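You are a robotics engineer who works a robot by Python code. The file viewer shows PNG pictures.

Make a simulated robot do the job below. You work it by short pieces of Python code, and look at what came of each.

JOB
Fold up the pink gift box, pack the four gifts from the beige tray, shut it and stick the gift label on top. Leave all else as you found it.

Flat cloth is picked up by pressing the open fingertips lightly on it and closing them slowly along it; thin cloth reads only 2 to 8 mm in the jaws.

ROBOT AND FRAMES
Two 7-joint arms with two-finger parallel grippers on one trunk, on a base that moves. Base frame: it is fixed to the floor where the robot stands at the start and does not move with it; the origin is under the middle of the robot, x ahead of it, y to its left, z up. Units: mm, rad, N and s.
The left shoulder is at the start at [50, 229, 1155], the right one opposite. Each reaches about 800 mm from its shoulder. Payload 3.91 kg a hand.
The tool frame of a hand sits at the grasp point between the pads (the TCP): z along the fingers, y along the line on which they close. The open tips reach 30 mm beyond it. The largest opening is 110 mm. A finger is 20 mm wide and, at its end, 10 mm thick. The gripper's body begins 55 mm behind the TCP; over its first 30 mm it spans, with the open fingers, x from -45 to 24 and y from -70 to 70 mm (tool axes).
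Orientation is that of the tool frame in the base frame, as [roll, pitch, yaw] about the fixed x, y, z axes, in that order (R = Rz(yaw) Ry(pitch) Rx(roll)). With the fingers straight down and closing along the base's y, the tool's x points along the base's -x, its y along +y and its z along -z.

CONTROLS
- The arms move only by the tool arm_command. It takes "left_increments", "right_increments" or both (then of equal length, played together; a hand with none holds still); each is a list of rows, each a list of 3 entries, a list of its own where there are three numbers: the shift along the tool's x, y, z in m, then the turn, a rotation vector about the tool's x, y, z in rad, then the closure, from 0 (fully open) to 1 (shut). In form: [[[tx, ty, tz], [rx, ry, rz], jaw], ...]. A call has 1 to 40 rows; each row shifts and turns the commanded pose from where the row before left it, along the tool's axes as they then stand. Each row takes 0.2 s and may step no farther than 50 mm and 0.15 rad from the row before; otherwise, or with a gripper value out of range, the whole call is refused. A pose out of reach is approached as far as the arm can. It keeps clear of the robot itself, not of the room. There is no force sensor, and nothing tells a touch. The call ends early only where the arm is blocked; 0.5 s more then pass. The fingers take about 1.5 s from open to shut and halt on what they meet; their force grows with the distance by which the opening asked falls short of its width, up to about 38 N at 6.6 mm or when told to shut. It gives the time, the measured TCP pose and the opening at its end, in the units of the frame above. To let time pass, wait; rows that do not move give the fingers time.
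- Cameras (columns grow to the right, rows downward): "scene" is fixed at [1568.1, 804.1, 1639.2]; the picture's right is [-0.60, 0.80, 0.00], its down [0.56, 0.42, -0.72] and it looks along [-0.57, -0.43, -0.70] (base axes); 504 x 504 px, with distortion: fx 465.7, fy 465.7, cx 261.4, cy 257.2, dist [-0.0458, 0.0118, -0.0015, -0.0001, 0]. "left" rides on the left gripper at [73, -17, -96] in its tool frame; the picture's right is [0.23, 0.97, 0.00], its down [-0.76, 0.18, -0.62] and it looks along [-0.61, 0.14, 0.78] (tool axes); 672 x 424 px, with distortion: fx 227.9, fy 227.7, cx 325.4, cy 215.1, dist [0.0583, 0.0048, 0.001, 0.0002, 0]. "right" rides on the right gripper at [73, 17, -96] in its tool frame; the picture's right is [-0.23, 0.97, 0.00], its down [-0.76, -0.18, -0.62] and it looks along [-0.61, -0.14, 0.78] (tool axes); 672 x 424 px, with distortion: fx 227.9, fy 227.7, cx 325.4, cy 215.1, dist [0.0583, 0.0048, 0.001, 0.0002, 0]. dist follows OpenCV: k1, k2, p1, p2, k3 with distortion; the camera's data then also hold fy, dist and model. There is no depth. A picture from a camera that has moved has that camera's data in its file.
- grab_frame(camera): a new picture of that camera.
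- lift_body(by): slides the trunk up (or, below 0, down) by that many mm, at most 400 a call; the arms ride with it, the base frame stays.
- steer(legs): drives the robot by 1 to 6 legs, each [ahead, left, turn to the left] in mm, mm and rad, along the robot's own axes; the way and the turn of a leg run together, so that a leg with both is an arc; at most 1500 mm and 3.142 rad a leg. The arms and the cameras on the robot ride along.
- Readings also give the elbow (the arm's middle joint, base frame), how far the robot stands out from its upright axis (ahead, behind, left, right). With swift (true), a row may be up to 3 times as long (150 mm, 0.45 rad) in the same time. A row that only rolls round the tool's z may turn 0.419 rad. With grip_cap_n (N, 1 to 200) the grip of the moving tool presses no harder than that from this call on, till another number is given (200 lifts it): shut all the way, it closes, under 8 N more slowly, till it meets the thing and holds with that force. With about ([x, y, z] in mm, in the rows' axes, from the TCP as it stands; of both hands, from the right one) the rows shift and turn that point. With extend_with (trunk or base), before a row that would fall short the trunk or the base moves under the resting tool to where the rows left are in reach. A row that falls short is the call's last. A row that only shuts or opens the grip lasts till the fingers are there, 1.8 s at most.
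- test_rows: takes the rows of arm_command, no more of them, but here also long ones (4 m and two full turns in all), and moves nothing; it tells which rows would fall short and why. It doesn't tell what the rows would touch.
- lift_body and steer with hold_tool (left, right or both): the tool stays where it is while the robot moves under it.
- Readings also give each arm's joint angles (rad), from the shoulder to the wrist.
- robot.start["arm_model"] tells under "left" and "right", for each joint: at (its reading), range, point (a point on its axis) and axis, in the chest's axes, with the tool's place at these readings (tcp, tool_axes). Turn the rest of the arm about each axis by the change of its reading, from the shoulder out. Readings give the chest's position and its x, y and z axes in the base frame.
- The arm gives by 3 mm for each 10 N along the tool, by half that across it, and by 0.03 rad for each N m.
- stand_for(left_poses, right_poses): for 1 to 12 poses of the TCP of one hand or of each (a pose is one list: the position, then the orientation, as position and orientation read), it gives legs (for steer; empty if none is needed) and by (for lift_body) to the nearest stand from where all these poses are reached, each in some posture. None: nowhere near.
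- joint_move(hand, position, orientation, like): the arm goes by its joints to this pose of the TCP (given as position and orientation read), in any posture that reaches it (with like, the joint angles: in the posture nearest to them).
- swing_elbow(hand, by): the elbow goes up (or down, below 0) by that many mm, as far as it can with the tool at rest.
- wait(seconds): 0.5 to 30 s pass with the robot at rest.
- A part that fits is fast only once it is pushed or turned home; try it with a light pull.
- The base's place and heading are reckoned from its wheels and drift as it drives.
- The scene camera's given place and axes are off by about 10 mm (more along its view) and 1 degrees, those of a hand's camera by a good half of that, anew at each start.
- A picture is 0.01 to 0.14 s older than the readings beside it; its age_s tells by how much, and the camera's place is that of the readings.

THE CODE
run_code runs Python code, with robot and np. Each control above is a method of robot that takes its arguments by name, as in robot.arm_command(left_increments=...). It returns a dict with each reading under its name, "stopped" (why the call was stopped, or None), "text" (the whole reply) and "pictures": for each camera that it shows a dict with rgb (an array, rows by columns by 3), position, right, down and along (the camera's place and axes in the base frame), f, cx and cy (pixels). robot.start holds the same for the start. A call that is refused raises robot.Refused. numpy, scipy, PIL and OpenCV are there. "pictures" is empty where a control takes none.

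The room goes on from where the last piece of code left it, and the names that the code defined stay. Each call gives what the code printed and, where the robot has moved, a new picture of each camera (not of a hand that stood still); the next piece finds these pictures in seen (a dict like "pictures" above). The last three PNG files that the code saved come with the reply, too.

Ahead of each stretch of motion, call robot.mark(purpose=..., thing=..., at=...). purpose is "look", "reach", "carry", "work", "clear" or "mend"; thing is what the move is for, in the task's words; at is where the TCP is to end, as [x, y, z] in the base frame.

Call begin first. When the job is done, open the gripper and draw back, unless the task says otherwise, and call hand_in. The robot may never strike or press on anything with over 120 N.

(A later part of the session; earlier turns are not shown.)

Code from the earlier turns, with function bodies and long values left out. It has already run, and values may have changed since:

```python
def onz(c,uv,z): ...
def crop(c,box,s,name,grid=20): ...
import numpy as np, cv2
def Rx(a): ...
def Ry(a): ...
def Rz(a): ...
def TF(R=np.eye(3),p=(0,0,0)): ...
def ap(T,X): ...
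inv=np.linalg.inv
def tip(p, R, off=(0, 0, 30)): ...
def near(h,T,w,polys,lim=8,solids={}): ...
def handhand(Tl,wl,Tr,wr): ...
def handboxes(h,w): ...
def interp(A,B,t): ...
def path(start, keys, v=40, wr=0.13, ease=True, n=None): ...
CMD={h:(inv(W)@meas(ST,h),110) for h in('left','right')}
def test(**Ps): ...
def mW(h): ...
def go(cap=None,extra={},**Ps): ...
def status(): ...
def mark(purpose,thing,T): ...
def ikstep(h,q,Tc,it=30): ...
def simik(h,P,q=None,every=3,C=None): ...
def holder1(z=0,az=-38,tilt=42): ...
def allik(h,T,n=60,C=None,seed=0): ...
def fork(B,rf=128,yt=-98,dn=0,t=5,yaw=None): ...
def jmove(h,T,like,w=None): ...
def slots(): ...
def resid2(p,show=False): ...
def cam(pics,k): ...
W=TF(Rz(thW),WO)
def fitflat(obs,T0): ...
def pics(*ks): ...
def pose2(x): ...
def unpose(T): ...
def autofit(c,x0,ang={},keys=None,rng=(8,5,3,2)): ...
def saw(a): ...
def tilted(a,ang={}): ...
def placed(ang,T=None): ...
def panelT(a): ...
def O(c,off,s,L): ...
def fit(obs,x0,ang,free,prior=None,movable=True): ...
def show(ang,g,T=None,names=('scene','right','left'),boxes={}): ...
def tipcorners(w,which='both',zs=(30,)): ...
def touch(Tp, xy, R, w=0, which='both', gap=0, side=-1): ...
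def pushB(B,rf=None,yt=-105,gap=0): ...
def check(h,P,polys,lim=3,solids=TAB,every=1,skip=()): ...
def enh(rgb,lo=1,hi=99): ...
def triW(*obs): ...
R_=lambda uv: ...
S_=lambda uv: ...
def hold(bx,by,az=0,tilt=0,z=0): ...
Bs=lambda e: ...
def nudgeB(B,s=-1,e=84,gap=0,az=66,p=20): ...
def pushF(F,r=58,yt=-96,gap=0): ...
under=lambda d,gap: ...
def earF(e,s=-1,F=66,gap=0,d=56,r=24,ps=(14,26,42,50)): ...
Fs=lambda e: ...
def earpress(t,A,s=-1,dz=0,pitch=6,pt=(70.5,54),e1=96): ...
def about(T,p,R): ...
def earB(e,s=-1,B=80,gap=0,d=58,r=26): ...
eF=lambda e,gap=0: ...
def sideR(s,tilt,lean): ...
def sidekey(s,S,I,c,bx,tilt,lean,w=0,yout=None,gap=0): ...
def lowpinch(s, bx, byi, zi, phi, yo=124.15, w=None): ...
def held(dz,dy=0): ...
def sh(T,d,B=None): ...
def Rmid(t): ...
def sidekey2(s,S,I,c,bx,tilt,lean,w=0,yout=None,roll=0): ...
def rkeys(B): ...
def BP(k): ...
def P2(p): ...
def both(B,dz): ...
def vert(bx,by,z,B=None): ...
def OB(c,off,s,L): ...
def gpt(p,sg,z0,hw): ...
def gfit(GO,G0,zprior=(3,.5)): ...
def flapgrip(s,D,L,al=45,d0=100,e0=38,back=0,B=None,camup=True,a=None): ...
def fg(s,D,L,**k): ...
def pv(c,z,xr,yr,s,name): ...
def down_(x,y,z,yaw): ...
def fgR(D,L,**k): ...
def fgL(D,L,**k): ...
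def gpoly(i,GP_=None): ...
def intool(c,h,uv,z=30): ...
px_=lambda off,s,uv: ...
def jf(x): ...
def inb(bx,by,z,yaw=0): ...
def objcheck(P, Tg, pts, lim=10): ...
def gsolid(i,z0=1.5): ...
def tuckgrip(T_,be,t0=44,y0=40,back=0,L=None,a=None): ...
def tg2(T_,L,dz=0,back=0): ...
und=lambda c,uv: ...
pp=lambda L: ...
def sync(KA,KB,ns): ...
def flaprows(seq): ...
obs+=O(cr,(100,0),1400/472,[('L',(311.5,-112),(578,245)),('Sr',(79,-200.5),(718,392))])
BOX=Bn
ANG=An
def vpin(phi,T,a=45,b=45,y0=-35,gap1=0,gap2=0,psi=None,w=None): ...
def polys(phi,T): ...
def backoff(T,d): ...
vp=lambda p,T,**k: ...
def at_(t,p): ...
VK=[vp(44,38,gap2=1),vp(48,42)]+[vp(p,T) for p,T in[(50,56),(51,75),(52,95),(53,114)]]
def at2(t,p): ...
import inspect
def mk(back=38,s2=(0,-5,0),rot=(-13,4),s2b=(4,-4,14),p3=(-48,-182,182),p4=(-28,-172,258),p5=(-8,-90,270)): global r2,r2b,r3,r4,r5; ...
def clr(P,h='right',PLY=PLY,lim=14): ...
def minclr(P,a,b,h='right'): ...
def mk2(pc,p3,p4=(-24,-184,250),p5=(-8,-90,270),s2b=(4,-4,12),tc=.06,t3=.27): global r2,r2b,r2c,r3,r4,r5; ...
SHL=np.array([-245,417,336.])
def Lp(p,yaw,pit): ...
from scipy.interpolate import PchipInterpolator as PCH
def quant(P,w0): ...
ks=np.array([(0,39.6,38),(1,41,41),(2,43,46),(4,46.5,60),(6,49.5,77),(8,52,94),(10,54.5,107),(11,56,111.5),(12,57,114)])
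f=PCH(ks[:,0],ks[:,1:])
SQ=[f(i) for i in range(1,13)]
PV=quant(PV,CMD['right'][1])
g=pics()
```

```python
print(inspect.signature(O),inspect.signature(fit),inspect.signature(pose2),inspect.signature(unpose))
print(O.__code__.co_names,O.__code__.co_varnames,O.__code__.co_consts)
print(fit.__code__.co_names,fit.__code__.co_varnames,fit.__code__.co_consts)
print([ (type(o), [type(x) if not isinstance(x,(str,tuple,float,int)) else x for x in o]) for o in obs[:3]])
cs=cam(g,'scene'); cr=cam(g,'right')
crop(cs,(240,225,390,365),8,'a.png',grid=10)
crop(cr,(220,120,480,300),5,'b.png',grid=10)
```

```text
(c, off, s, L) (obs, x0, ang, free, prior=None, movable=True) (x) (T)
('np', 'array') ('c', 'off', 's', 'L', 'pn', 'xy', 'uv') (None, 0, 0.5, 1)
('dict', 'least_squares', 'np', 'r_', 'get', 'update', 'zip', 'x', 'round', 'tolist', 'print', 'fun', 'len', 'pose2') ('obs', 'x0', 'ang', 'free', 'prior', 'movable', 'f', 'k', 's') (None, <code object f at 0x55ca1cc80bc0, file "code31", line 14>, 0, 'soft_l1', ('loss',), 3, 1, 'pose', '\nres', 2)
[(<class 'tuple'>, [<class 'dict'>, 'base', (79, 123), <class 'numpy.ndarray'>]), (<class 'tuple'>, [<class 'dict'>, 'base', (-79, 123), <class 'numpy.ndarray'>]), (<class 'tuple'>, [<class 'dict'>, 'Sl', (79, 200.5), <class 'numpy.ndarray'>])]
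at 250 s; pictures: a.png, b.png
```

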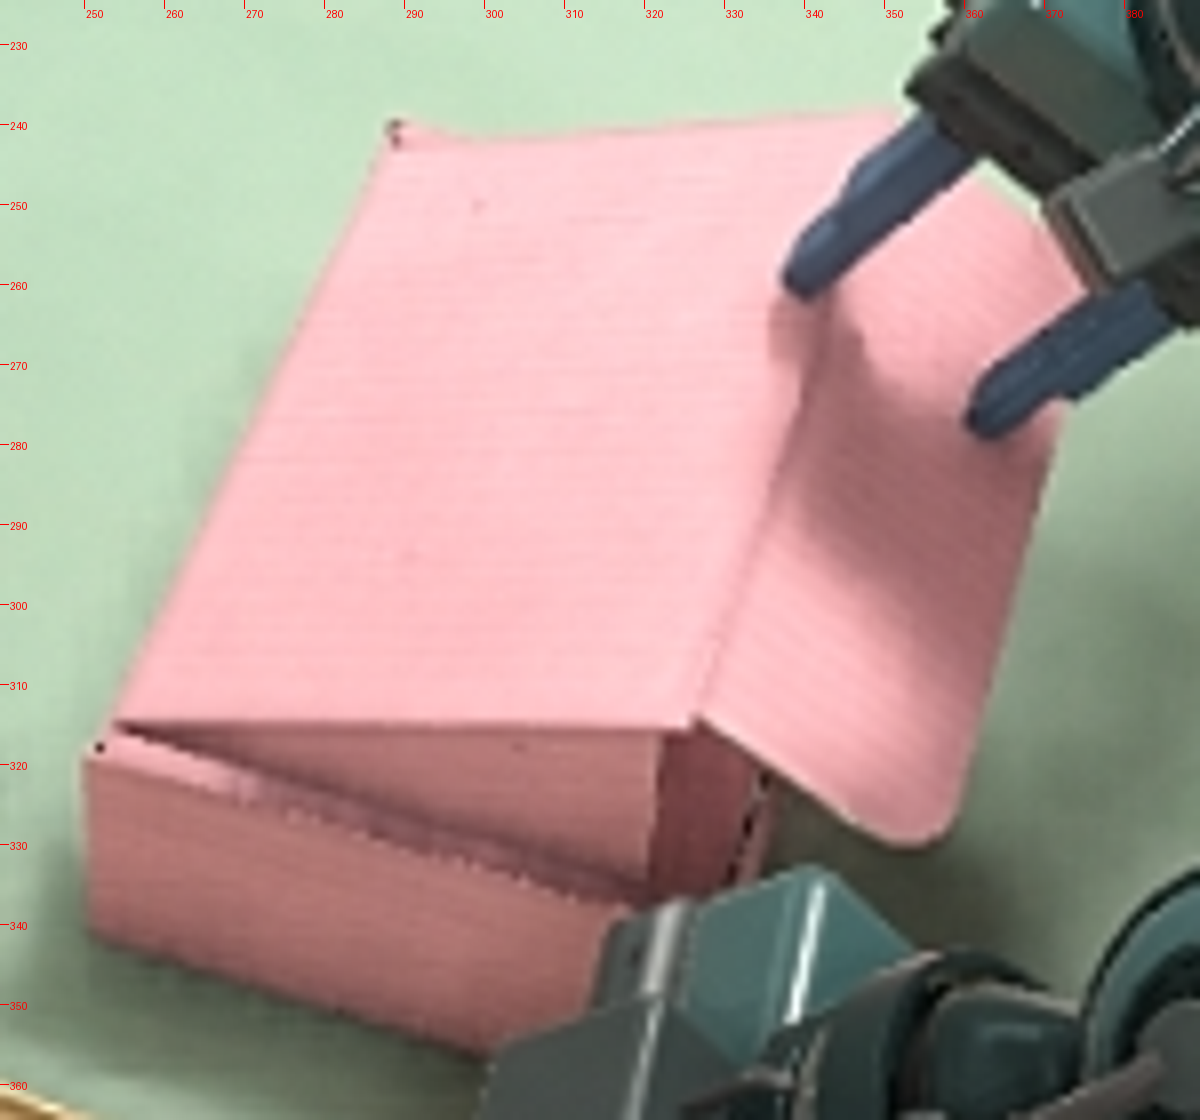

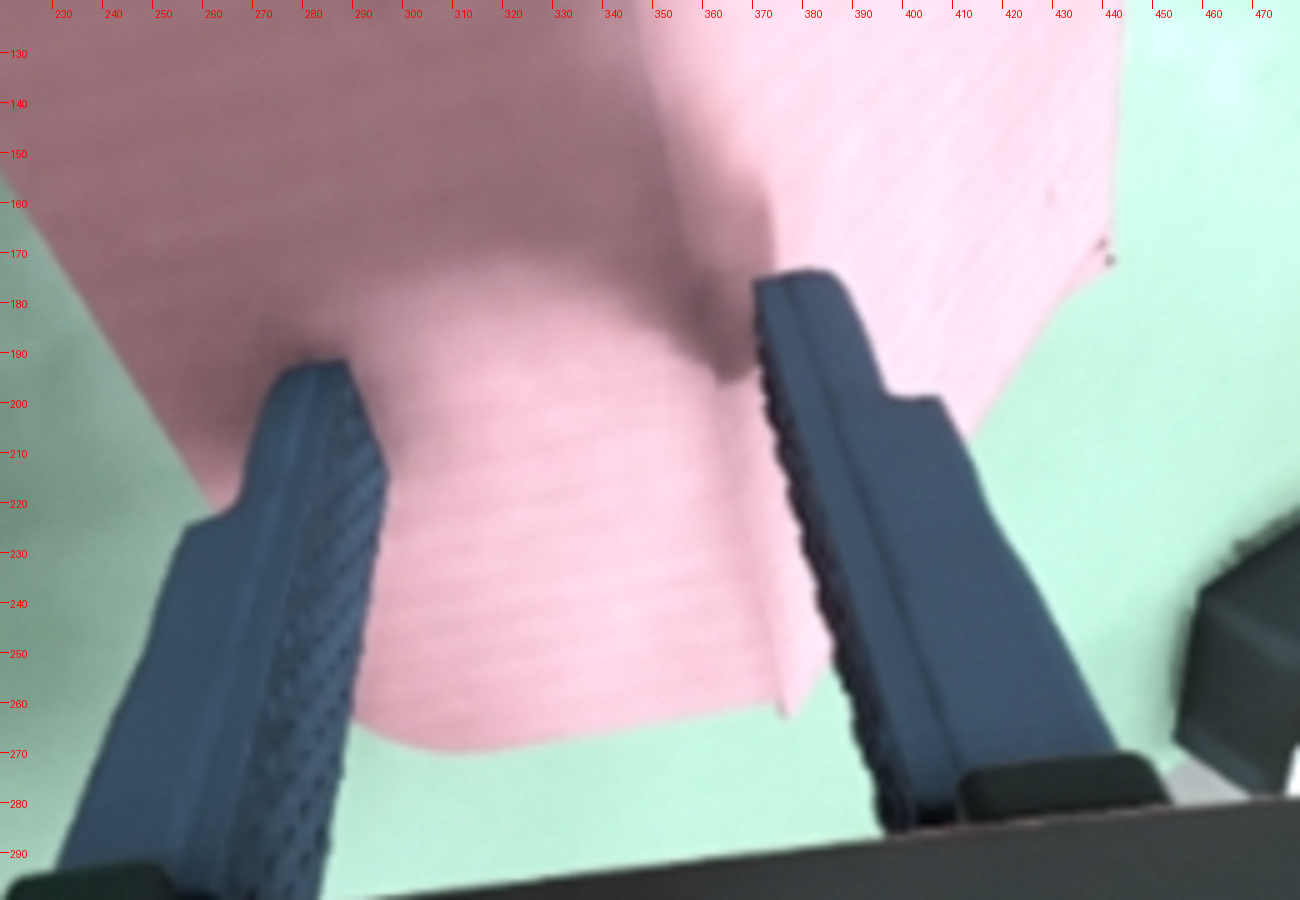

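```python
obs=O(cs,(240,225),8,[('base',(79,123),(88,932)),('Sl',(79,200.5),(82,758)),('Sr',(79,-200.5),(388,120)),('L',(157.5,112),(112,722)),('L',(311.5,112),(692,730)),('T',(385,88),(957,808))])
obs+=O(cr,(220,120),5,[('L',(311.5,-112),(787,718)),('Sr',(79,-200.5),(1115,268)),('T',(385,-88),(345,705))])
A=dict(ANG); A.update(L=64,T=45)
res=fit(obs,[240,183,0],A,['B','L','T'])
print(res)
```

```text
pose [235.13 187.56   3.69] {'B': 92.6, 'L': 65.0, 'T': 52.5} 
res [ 0.88 -0.57  0.62 -1.57  0.21 -0.34  0.48 -0.98 -0.39 -1.58  0.53  0.23  1.04 -0.35  0.13 -1.89 -3.3  -0.29]
(array([[  1.  ,  -0.06,   0.  , 235.13],
       [  0.06,   1.  ,   0.  , 187.56],
       [  0.  ,   0.  ,   1.  ,   0.  ],
       [  0.  ,   0.  ,   0.  ,   1.  ]]), {'B': 92.6, 'L': 65.0, 'eBl': 90, 'eBr': 90, 'Dr': 88, 'F': 89.9, 'eFr': 90, 'eFl': 90, 'Sl': 90, 'Il': 180, 'Sr': 90, 'Ir': 180, 'Dl': 88, 'T': 52.5})
at 250 s; pictures: none, as the robot has not moved
```

```python
BOX,ANG=res
show(ANG,g,T=BOX,names=('scene','right'))
print(near('right',mW('right'),49.5,polys(ANG['B']+ANG['L']-90,ANG['T']),lim=20))
```

```text
{'f+t:L': 5.3, 'f+t:T': 5.3, 'f-t:T': 3.2}
at 250 s; pictures: a.png, b.png
```

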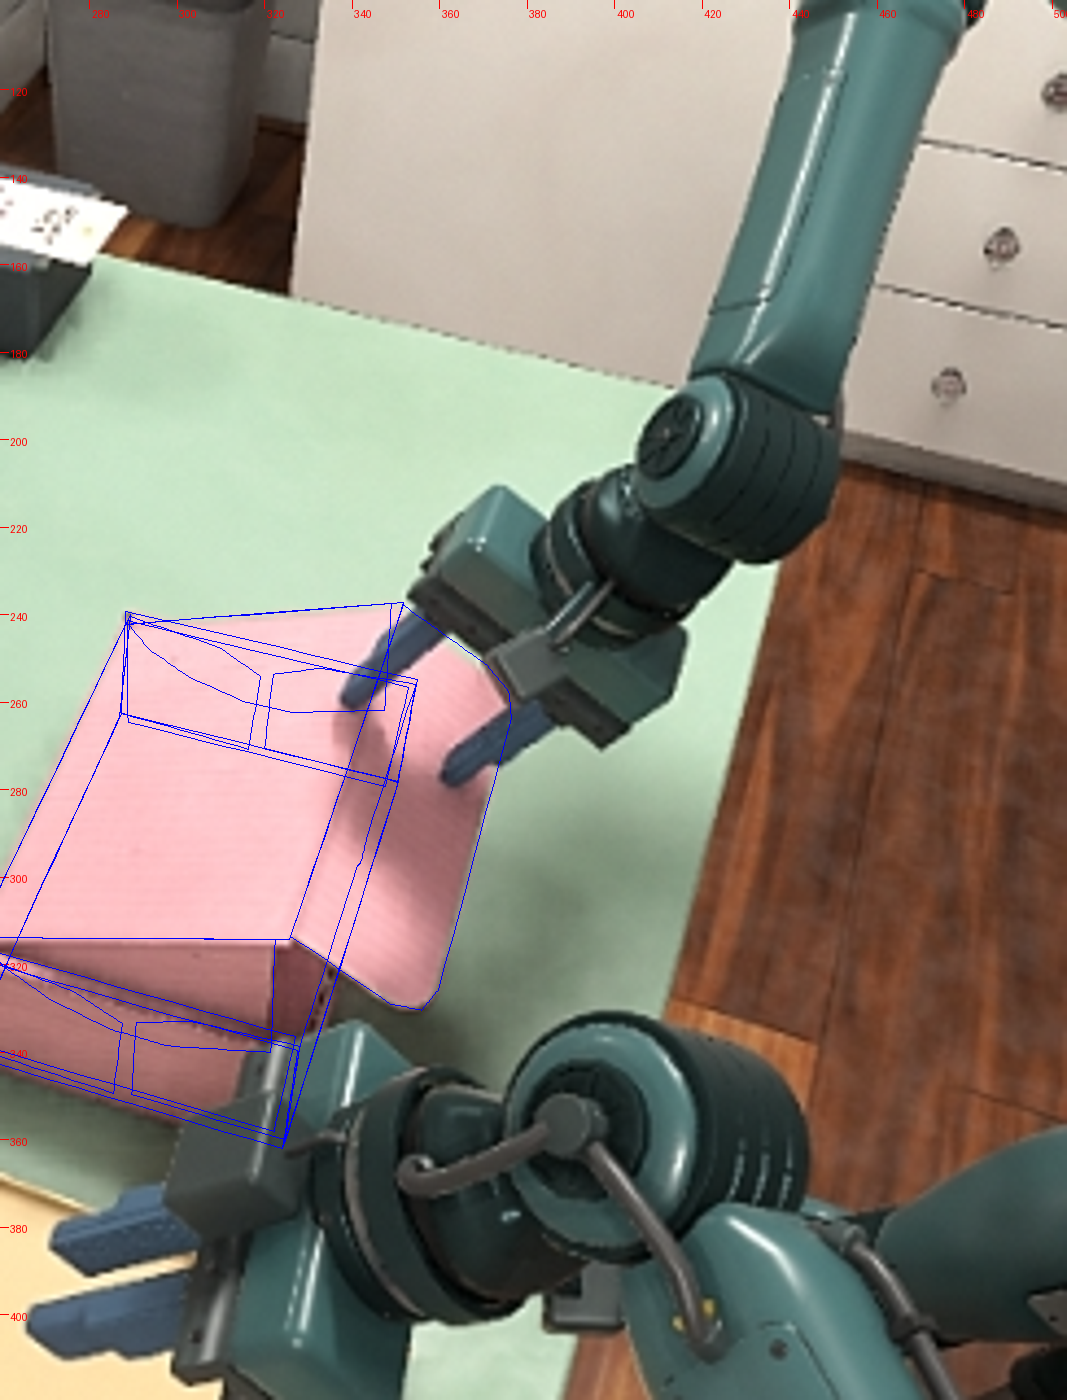

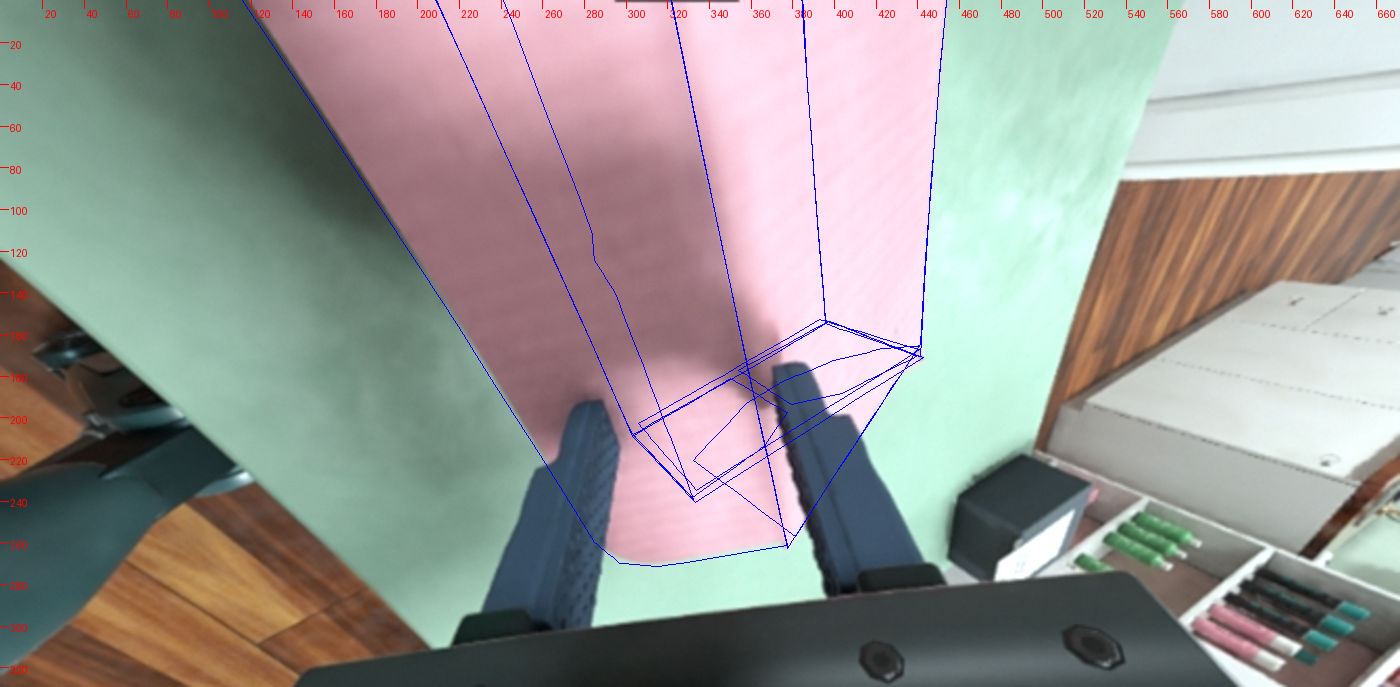

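```python
cl=cam(g,'left'); Wi=inv(W)
print('top right',triW((cs,(166,204)),(cl,(108,211))))
print('bottom right',ap(Wi,onz(cs,(237,318),819.5)),'bottom left',ap(Wi,onz(cs,(104,489),819.5)))
print(triW((cs,(104,489)),(cl,(392,120))))
def brace(cd,lean,by,zt,w,gap=0.5):
    # cd: camera direction in box frame (deg), lean about box x (hand comes from +y)
    R=np.array([[1,0,0],[0,-1,0],[0,0,-1.]])
    R=Rx(-lean)@Rz(cd)@R
    hx=10 if cd%180==0 else w/2+10
    return (BOX@tip(np.array([80+hx+gap,by,zt]),R),w)
for a in [(0,15,0,45,100),(180,15,0,55,100),(180,10,15,60,100),(180,0,40,60,100),(-90,25,-20,45,0),(90,20,-10,50,0)]:
    T,w=brace(*a)
    print(a,T[:3,3].round(),T[:3,2].round(2),'reach',np.linalg.norm(ap(T,[0,0,-190])-SHL).round(),near('left',T,w,polys(54,108),lim=25),handhand(T,w,CMD['right'][0],50))
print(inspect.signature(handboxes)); 
try: print(handboxes('left',100))
except Exception as e: print(e)
```

```text
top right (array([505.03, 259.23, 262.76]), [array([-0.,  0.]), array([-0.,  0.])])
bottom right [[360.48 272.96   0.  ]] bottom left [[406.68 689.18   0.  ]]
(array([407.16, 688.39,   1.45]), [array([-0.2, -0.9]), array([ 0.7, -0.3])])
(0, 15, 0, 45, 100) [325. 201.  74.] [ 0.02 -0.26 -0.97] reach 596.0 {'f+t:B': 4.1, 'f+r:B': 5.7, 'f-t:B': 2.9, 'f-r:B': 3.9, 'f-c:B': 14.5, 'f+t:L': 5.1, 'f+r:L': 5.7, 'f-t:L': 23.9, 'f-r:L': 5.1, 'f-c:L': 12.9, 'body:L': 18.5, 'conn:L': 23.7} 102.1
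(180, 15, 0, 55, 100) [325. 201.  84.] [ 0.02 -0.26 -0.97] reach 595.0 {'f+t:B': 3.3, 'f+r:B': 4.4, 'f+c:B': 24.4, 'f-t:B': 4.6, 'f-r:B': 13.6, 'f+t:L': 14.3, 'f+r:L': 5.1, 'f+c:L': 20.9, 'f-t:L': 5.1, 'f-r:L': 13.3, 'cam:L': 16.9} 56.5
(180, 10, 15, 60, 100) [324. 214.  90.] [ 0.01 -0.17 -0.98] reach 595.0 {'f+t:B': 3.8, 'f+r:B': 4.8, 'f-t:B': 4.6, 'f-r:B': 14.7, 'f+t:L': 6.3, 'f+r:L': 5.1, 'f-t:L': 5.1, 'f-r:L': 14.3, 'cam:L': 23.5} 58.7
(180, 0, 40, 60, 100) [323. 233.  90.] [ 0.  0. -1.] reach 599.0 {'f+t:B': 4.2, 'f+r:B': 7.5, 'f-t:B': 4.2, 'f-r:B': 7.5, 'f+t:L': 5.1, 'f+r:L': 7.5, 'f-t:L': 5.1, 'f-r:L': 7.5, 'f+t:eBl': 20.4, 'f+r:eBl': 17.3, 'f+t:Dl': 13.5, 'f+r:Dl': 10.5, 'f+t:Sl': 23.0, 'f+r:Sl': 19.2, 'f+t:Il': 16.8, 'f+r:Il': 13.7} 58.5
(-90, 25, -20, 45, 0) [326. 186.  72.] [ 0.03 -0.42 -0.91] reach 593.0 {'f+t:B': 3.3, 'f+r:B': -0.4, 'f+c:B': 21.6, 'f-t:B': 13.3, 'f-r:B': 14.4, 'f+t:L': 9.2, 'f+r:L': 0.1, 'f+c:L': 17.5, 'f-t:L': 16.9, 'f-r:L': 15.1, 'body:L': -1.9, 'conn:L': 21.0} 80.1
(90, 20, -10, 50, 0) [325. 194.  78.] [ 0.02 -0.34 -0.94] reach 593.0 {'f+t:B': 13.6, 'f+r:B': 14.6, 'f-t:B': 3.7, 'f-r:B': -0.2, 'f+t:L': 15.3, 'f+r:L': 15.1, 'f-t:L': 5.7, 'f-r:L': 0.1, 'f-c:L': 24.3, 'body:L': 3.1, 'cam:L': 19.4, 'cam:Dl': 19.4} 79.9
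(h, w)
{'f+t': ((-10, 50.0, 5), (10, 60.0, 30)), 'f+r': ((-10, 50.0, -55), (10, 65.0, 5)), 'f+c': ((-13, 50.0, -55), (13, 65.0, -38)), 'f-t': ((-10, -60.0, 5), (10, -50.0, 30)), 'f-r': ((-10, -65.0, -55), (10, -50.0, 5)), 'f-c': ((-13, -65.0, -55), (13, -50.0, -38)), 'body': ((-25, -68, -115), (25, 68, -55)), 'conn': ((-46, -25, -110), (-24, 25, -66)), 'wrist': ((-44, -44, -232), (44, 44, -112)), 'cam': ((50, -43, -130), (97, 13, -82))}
at 250 s; pictures: none, as the robot has not moved
```

```python
BR=brace(180,9,22,55,100,gap=-1)
BRh=(sh(backoff(BR[0],34),(7,0,0)),100); BRm=(sh(backoff(BR[0],8),(4,0,0)),100)
Lc=CMD['left'][0]
def atL(t,p): return TF(interp(Lc,BR[0],t)[:3,:3],p)
PLb=path(CMD['left'],[(atL(.5,(245,400,205)),60),(atL(.92,(318,278,160)),96),BRh,(BRm[0],100,22),(BR[0],100,10)],v=42,wr=0.13)
PLY=polys(67.6,52.5)
clr(PLb,'left',PLY,lim=25)
print([handhand(T,w,CMD['right'][0],50) for T,w in PLb]); test(left=PLb); simik('left',PLb)
# front-finger contact path
def cpt(ph,T,b=48,y=-38,off=1.5):
    A=dict(ANG,L=ph+90-ANG['B'],T=T); M=BOX@panelT(A)['T']
    d=np.radians(ph+T); n=np.array([-np.cos(d),0,np.sin(d)])*np.sign(1)
    P=ap(inv(BOX)@M,[311.5+b,y,0]); P=np.ravel(P)
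    n=np.array([np.cos(d),0,np.sin(d)])
    return P+off*n
Tn=inv(BOX)@mW('right'); 
print('front inner edge now',ap(Tn,[0,-49.5/2,30]),'rear',ap(Tn,[0,49.5/2,30]),'axis',Tn[:3,2],Tn[:3,0])
for b in (44,48,52): print(b,cpt(67.6,52.5,b))
```

```text
0 [163. 504. 231.] 25 {}
1 [188. 472. 223.] 36 {}
2 [214. 439. 215.] 47 {}
3 [239. 407. 207.] 58 {}
4 [261. 373. 195.] 68 {}
5 [281. 339. 183.] 78 {}
6 [302. 305. 170.] 88 {}
7 [319. 271. 155.] 97 {}
8 [326. 239. 129.] 99 {'f+t:B': 13.8, 'f+t:L': 13.9, 'f+t:Dl': 19.2, 'f+t:Il': 22.1}
9 [328. 223. 106.] 100 {'f+t:B': 8.6, 'f+r:B': 14.2, 'f-t:B': 10.0, 'f+t:L': 9.1, 'f+r:L': 14.3, 'f-t:L': 10.1, 'f+r:Dl': 24.0}
10 [324. 221.  89.] 100 {'f+t:B': 4.6, 'f+r:B': 5.7, 'f-t:B': 5.3, 'f-r:B': 13.7, 'f+t:L': 6.6, 'f+r:L': 5.8, 'f-t:L': 5.8, 'f-r:L': 13.7, 'f+r:Dl': 21.4}
11 [322. 220.  85.] 100 {'f+t:B': 2.1, 'f+r:B': 3.2, 'f-t:B': 2.9, 'f-r:B': 8.8, 'f+t:L': 8.4, 'f+r:L': 3.6, 'f-t:L': 3.6, 'f-r:L': 8.8, 'f+r:Dl': 20.6, 'f+r:Il': 24.5}
[181.4, 152.0, 128.0, 110.8, 81.1, 61.1, 64.6, 78.6, 68.2, 66.2, 61.1, 57.5]
every row is in reach
0 [1.49, 1.37, -1.35, 2.27, 1.02, -1.31, 1.1] 0.0 0.0 el [132. 529.  -2.]
3 [1.52, 0.88, -1.37, 1.81, 1.26, -1.46, 1.03] 0.0 0.0 el [263. 455.  -7.]
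6 [1.5, 0.42, -1.39, 1.2, 1.44, -1.51, 0.85] 0.0 0.0 el [341. 337. -16.]
9 [1.44, 0.02, -1.4, 0.61, 1.49, -1.46, 0.64] 0.0 0.0 el [358. 217. -37.]
11 [1.4, 0.03, -1.41, 0.64, 1.47, -1.43, 0.65] 0.0 0.0 el [357. 219. -48.]
front inner edge now [-107.48  -32.48  118.68] rear [-64.6  -35.5  143.21] axis [ 0.49 -0.03 -0.87] [0.07 1.   0.  ]
44 [-106.31  -38.    118.39]
48 [-109.77  -38.    116.38]
52 [-113.23  -38.    114.37]
at 250 s; pictures: scene
```

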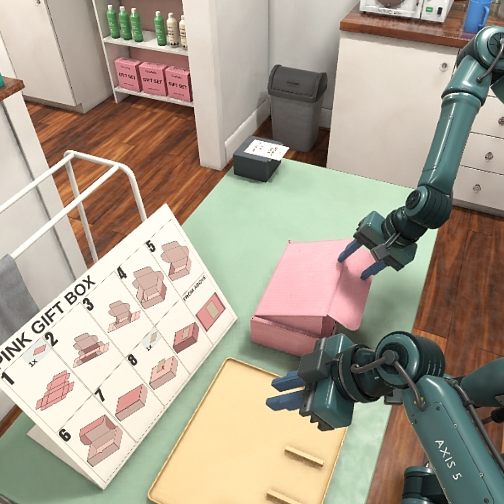

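```python
mark('mend','brace the gift box from behind',BR[0])
go(left=PLb)
g=pics()
show(ANG,g,T=BOX,names=('scene','left'))
```

```text
left W [322.79 221.16  84.2 ] err [ 0.56  1.24 -0.43] rot [ 0.15 -0.16 -0.19] w 99.2 q [1.39, 0.03, -1.37, 0.63, 1.43, -1.44, 0.65]
right W [136.43 148.33 156.9 ] err [-1.13 -0.01  1.44] rot [0.17 0.17 0.03] w 49.3 q [2.14, 0.22, -2.19, 2.07, -1.84, 1.02, 0.33]
t 253.1 chest [-295.84  185.15  337.6 ]
at 253 s; pictures: scene, left, a.png, b.png
```

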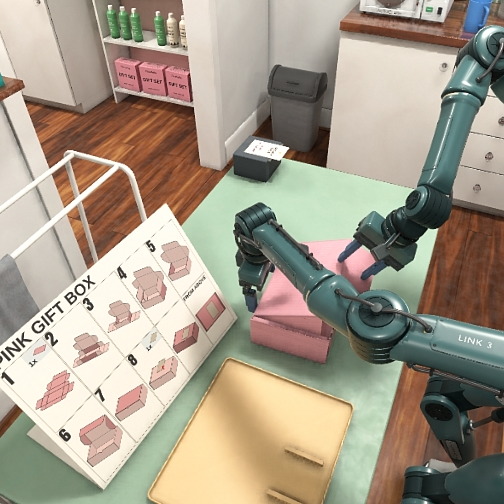

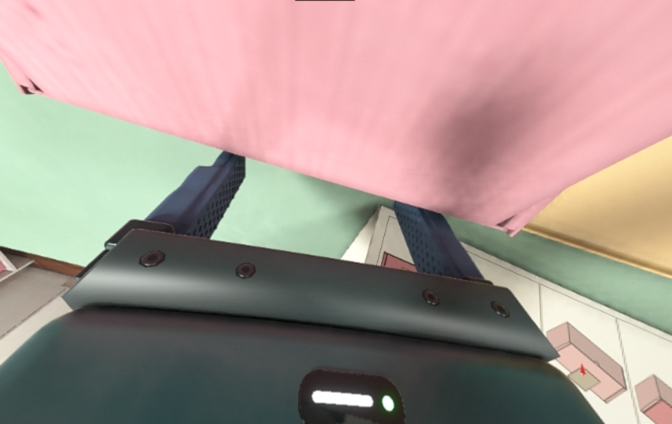

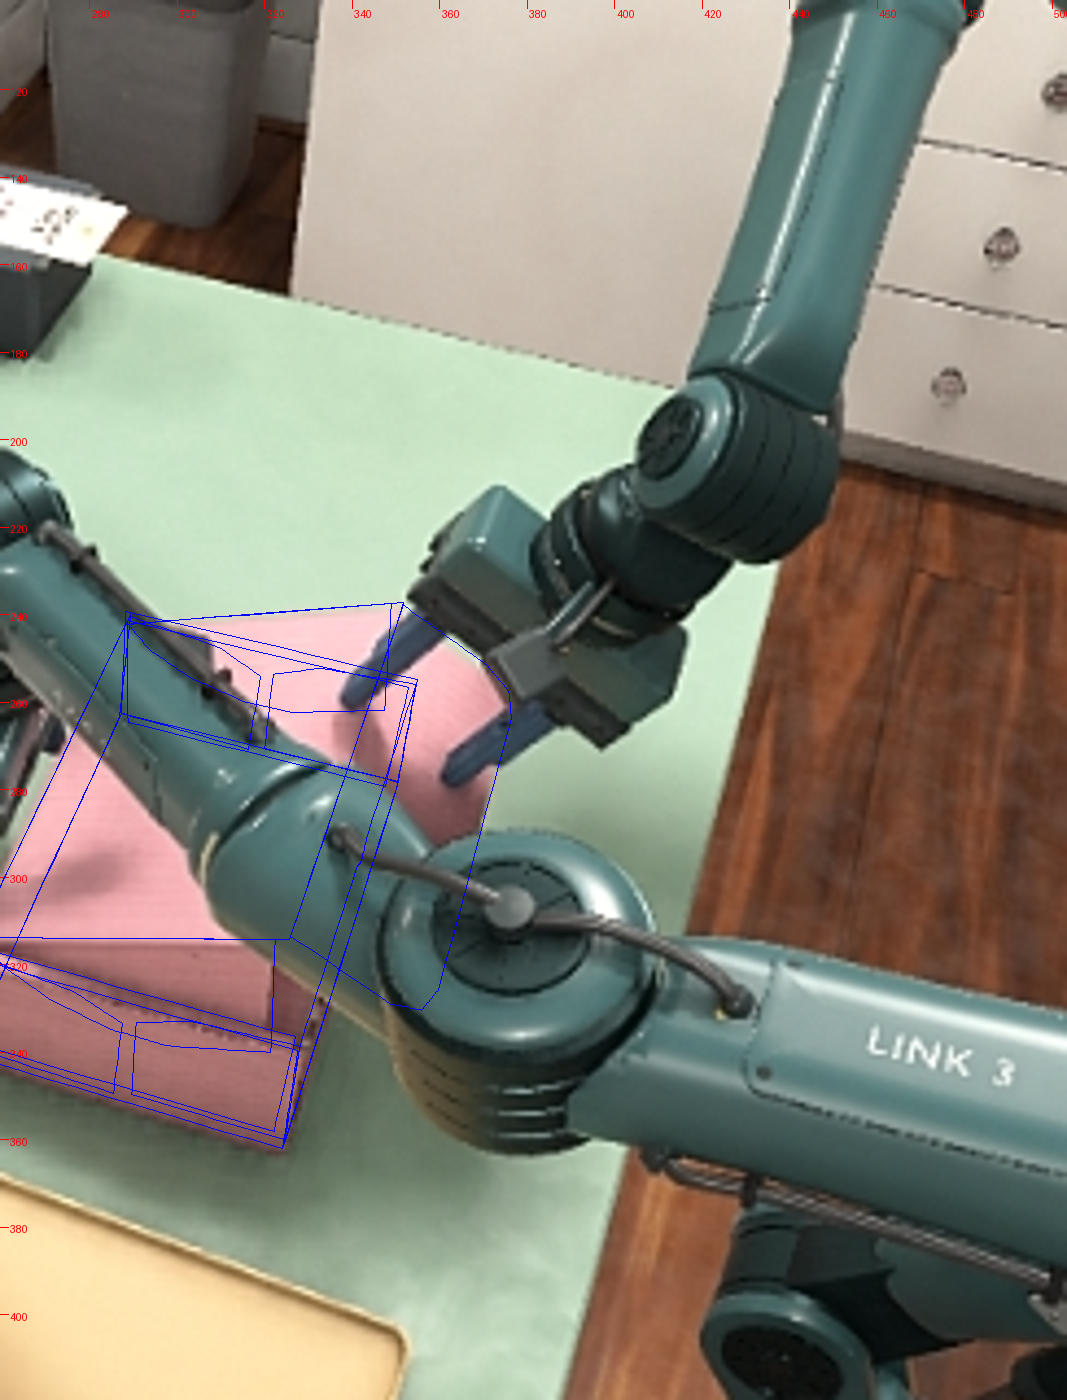

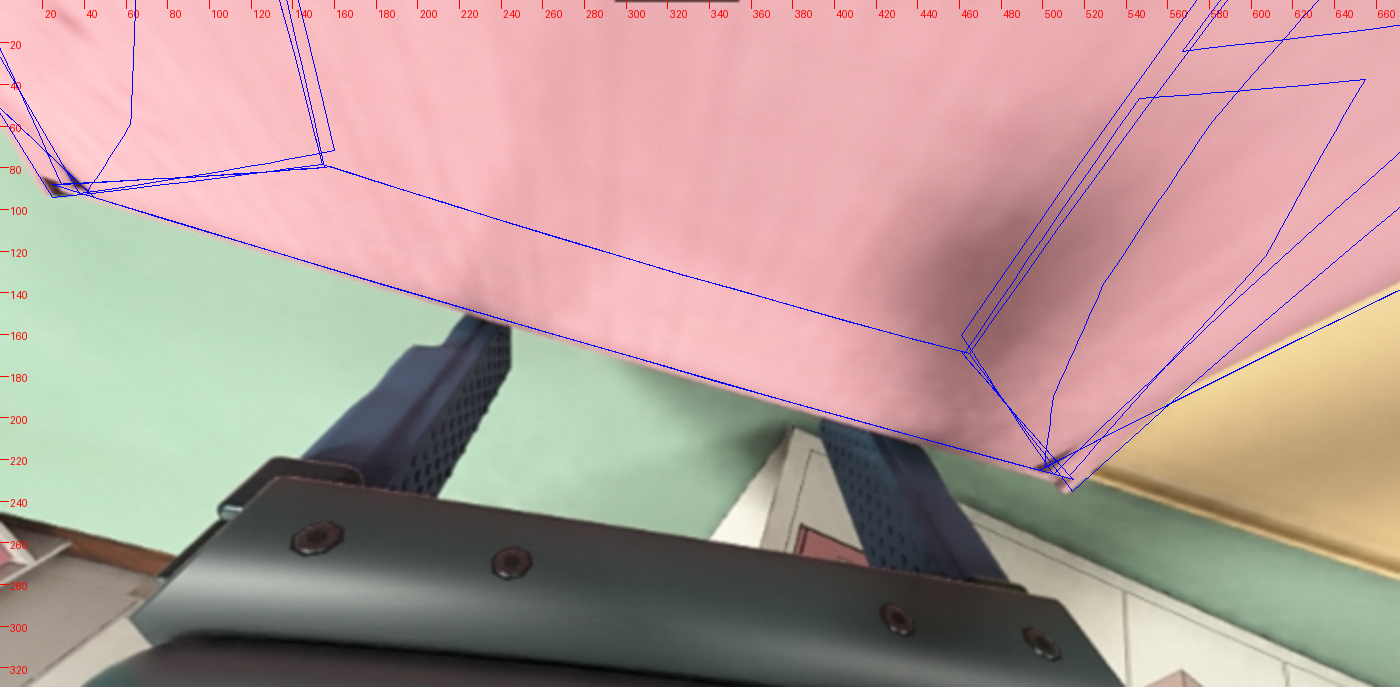

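```python
BOX0=BOX.copy(); BOX=BOX0@TF(np.eye(3),[2,0,0])
Rc0=CMD['right'][0].copy(); e0=ap(Rc0,[0,-50/2,30])
def cW(ph,T,b=45): return ap(BOX,cpt(ph,T,b,y=-32.5,off=2.3))
c00=ap(BOX0,cpt(67.6,52.5,45,y=-32.5,off=2.3)); print(c00,e0)
def fpose(ph,T,w,t=1,tilt=0):
    R=Rz(3.7*t)@Ry(-tilt)@Rc0[:3,:3]
    return (tip(np.ravel(e0+cW(ph,T)-c00),R,(0,-w/2,30)),w)
SQ=[(67.7,57,54),(67.8,64,59),(67.7,71,63),(67,78,63),(65.7,84.5,63),(63.8,90.5,63),(61.6,95.5,63),(60,99,63),(59.3,100.5,63)]
PF1=[fpose(a,b,w,min(1,(i+1)/5)) for i,(a,b,w) in enumerate(SQ)]
for (a,b,w),(T,w) in zip(SQ,PF1):
    print(a,b,T[:3,3].round(1),w,near('right',T,w,polys(a,b),lim=25),handhand(CMD['left'][0],100,T,w),near('left',CMD['left'][0],100,{'L':polys(a,b)['L']},lim=25).get('cam:L'))
test(right=PF1)
```

```text
[129.86 148.2  118.58] [130.76 148.36 117.01]
67.7 57 [142.9 148.7 153. ] 54 {'f+t:L': 5.4, 'f+r:L': 24.3, 'f+t:T': 8.3, 'f+r:T': 24.3, 'f-t:T': 1.5} 52.1 None
67.8 64 [148.1 149.  149.4] 59 {'f+t:L': 6.3, 'f+r:L': 22.2, 'f+t:T': 13.9, 'f+r:T': 22.2, 'f-t:T': 1.8} 45.7 None
67.7 71 [153.5 149.5 146.5] 63 {'f+t:L': 7.0, 'f+r:L': 22.4, 'f+t:T': 19.1, 'f+r:T': 22.5, 'f-t:T': 2.1} 39.7 None
67 78 [157.8 149.9 144.9] 63 {'f+t:L': 5.8, 'f+r:L': 20.9, 'f+t:T': 20.7, 'f+r:T': 21.9, 'f-t:T': 2.4, 'f-r:T': 24.3} 36.1 None
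65.7 84.5 [162.5 150.4 145.6] 63 {'f+t:L': 5.5, 'f+r:L': 20.2, 'f+t:T': 22.5, 'f+r:T': 22.7, 'f-t:T': 2.6, 'f-r:T': 23.4} 32.0 None
63.8 90.5 [167.4 150.7 148.6] 63 {'f+t:L': 6.2, 'f+r:L': 20.2, 'f+t:T': 24.0, 'f+r:T': 24.0, 'f-t:T': 2.7, 'f-r:T': 22.5} 27.8 None
61.6 95.5 [172.  151.  152.8] 63 {'f+t:L': 7.6, 'f+r:L': 20.6, 'f-t:T': 2.7, 'f-r:T': 21.8} 24.4 None
60 99 [175.5 151.2 155.8] 63 {'f+t:L': 8.6, 'f+r:L': 21.2, 'f-t:T': 2.7, 'f-r:T': 21.4} 22.6 None
59.3 100.5 [177.  151.3 157.2] 63 {'f+t:L': 9.1, 'f+r:L': 21.4, 'f-t:T': 2.7, 'f-r:T': 21.2} 22.1 None
every row is in reach
at 253 s; pictures: scene
```

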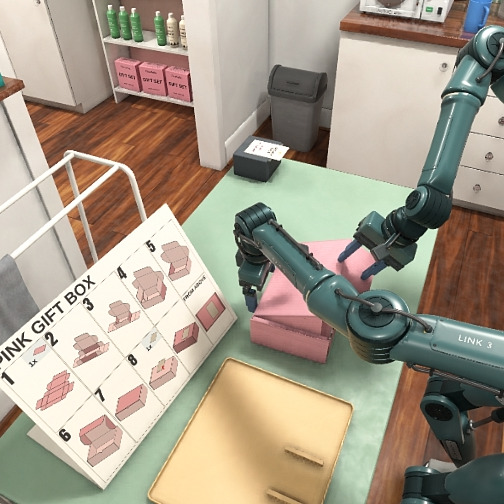

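```python
mark('work','tuck of the gift box',PF1[-1][0])
go(right=PF1)
g=pics()
A=dict(ANG,L=59.3+90-ANG['B'],T=100.5)
show(A,g,T=BOX)
```

```text
left W [324.94 221.98  85.5 ] err [2.72 2.05 0.87] rot [ 0.17 -0.45  0.38] w 99.2 q [1.39, 0.02, -1.37, 0.63, 1.43, -1.44, 0.65]
right W [174.06 150.68 157.1 ] err [-2.92 -0.62 -0.1 ] rot [ 0.14  0.58 -0.12] w 63.0 q [2.1, 0.24, -2.2, 1.94, -1.8, 0.96, 0.14]
t 255.3 chest [-295.75  185.13  337.6 ]
at 255 s; pictures: scene, right, a.png, b.png, c.png
```

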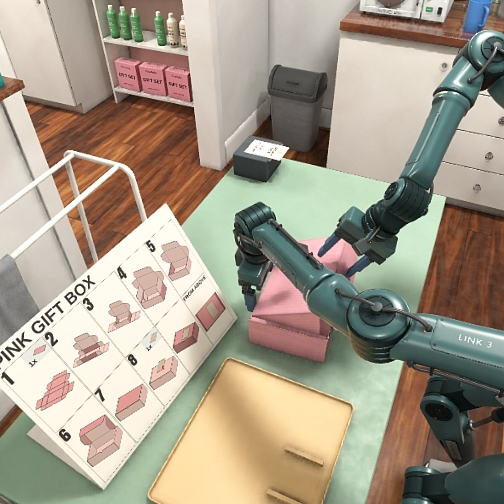

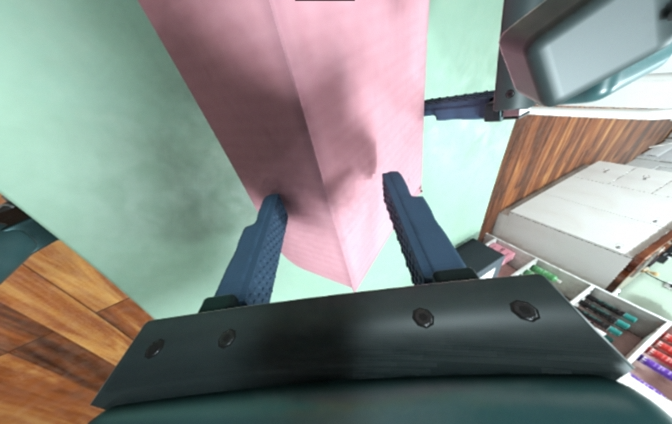

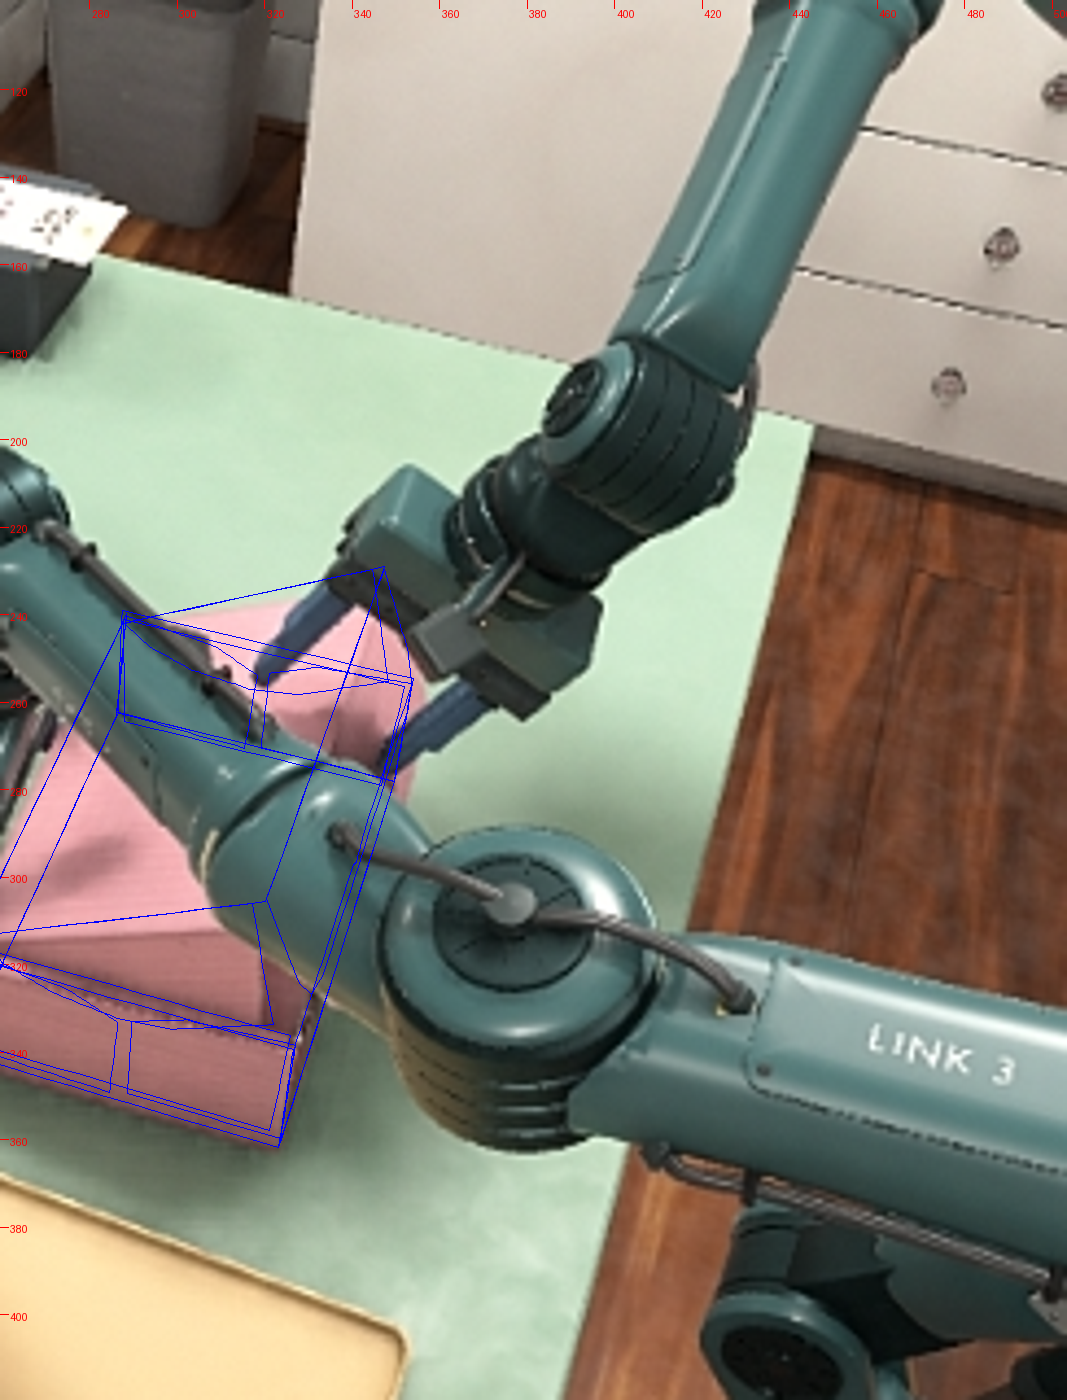

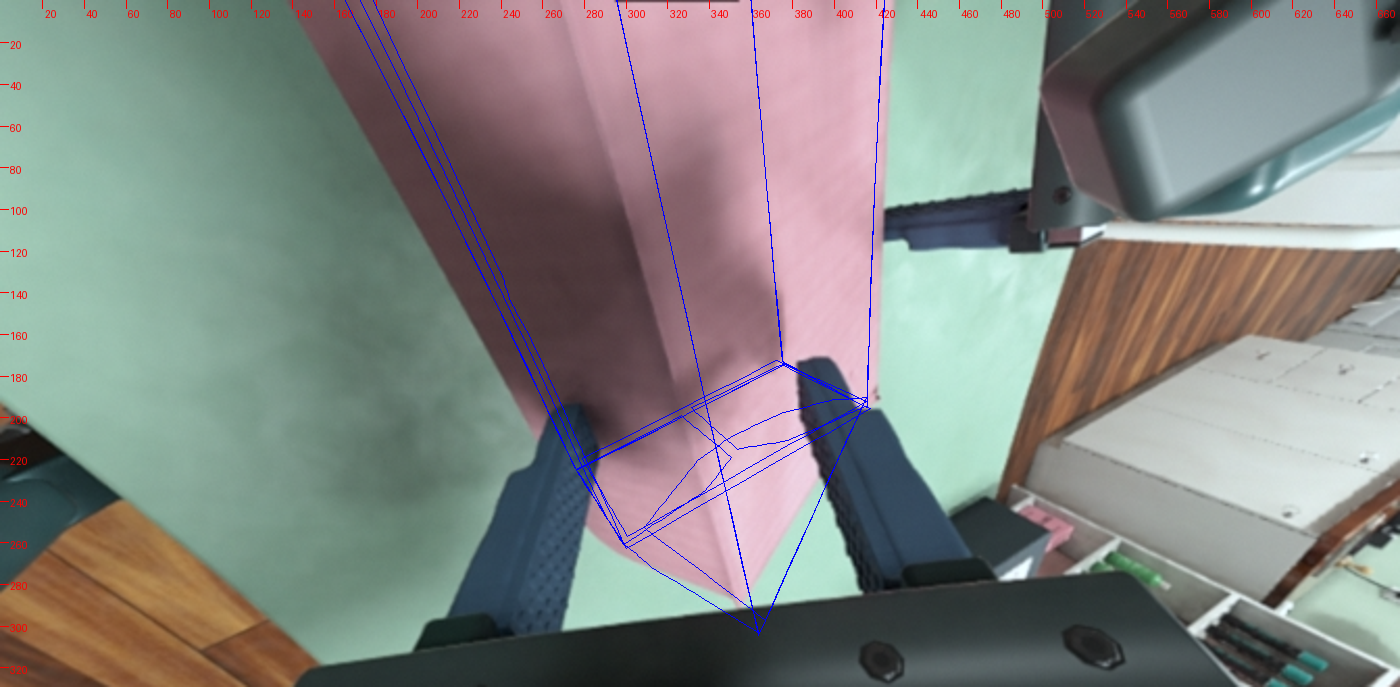

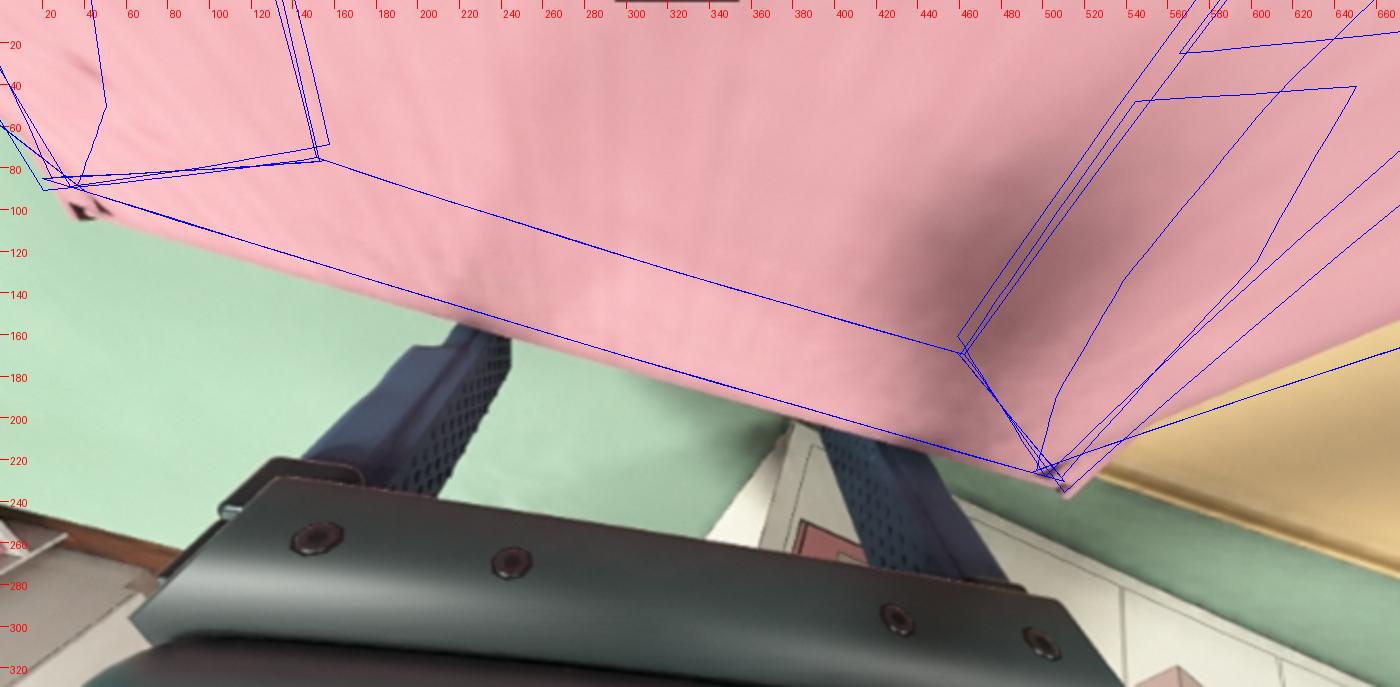

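```python
cs=cam(g,'scene'); cr=cam(g,'right'); cl=cam(g,'left')
crop(cs,(240,225,390,365),8,'a.png',grid=10)
crop(cr,(220,120,480,300),5,'b.png',grid=10)
crop(cl,(0,40,560,260),2.5,'c.png',grid=20)
```

```text
at 255 s; pictures: a.png, b.png, c.png
```

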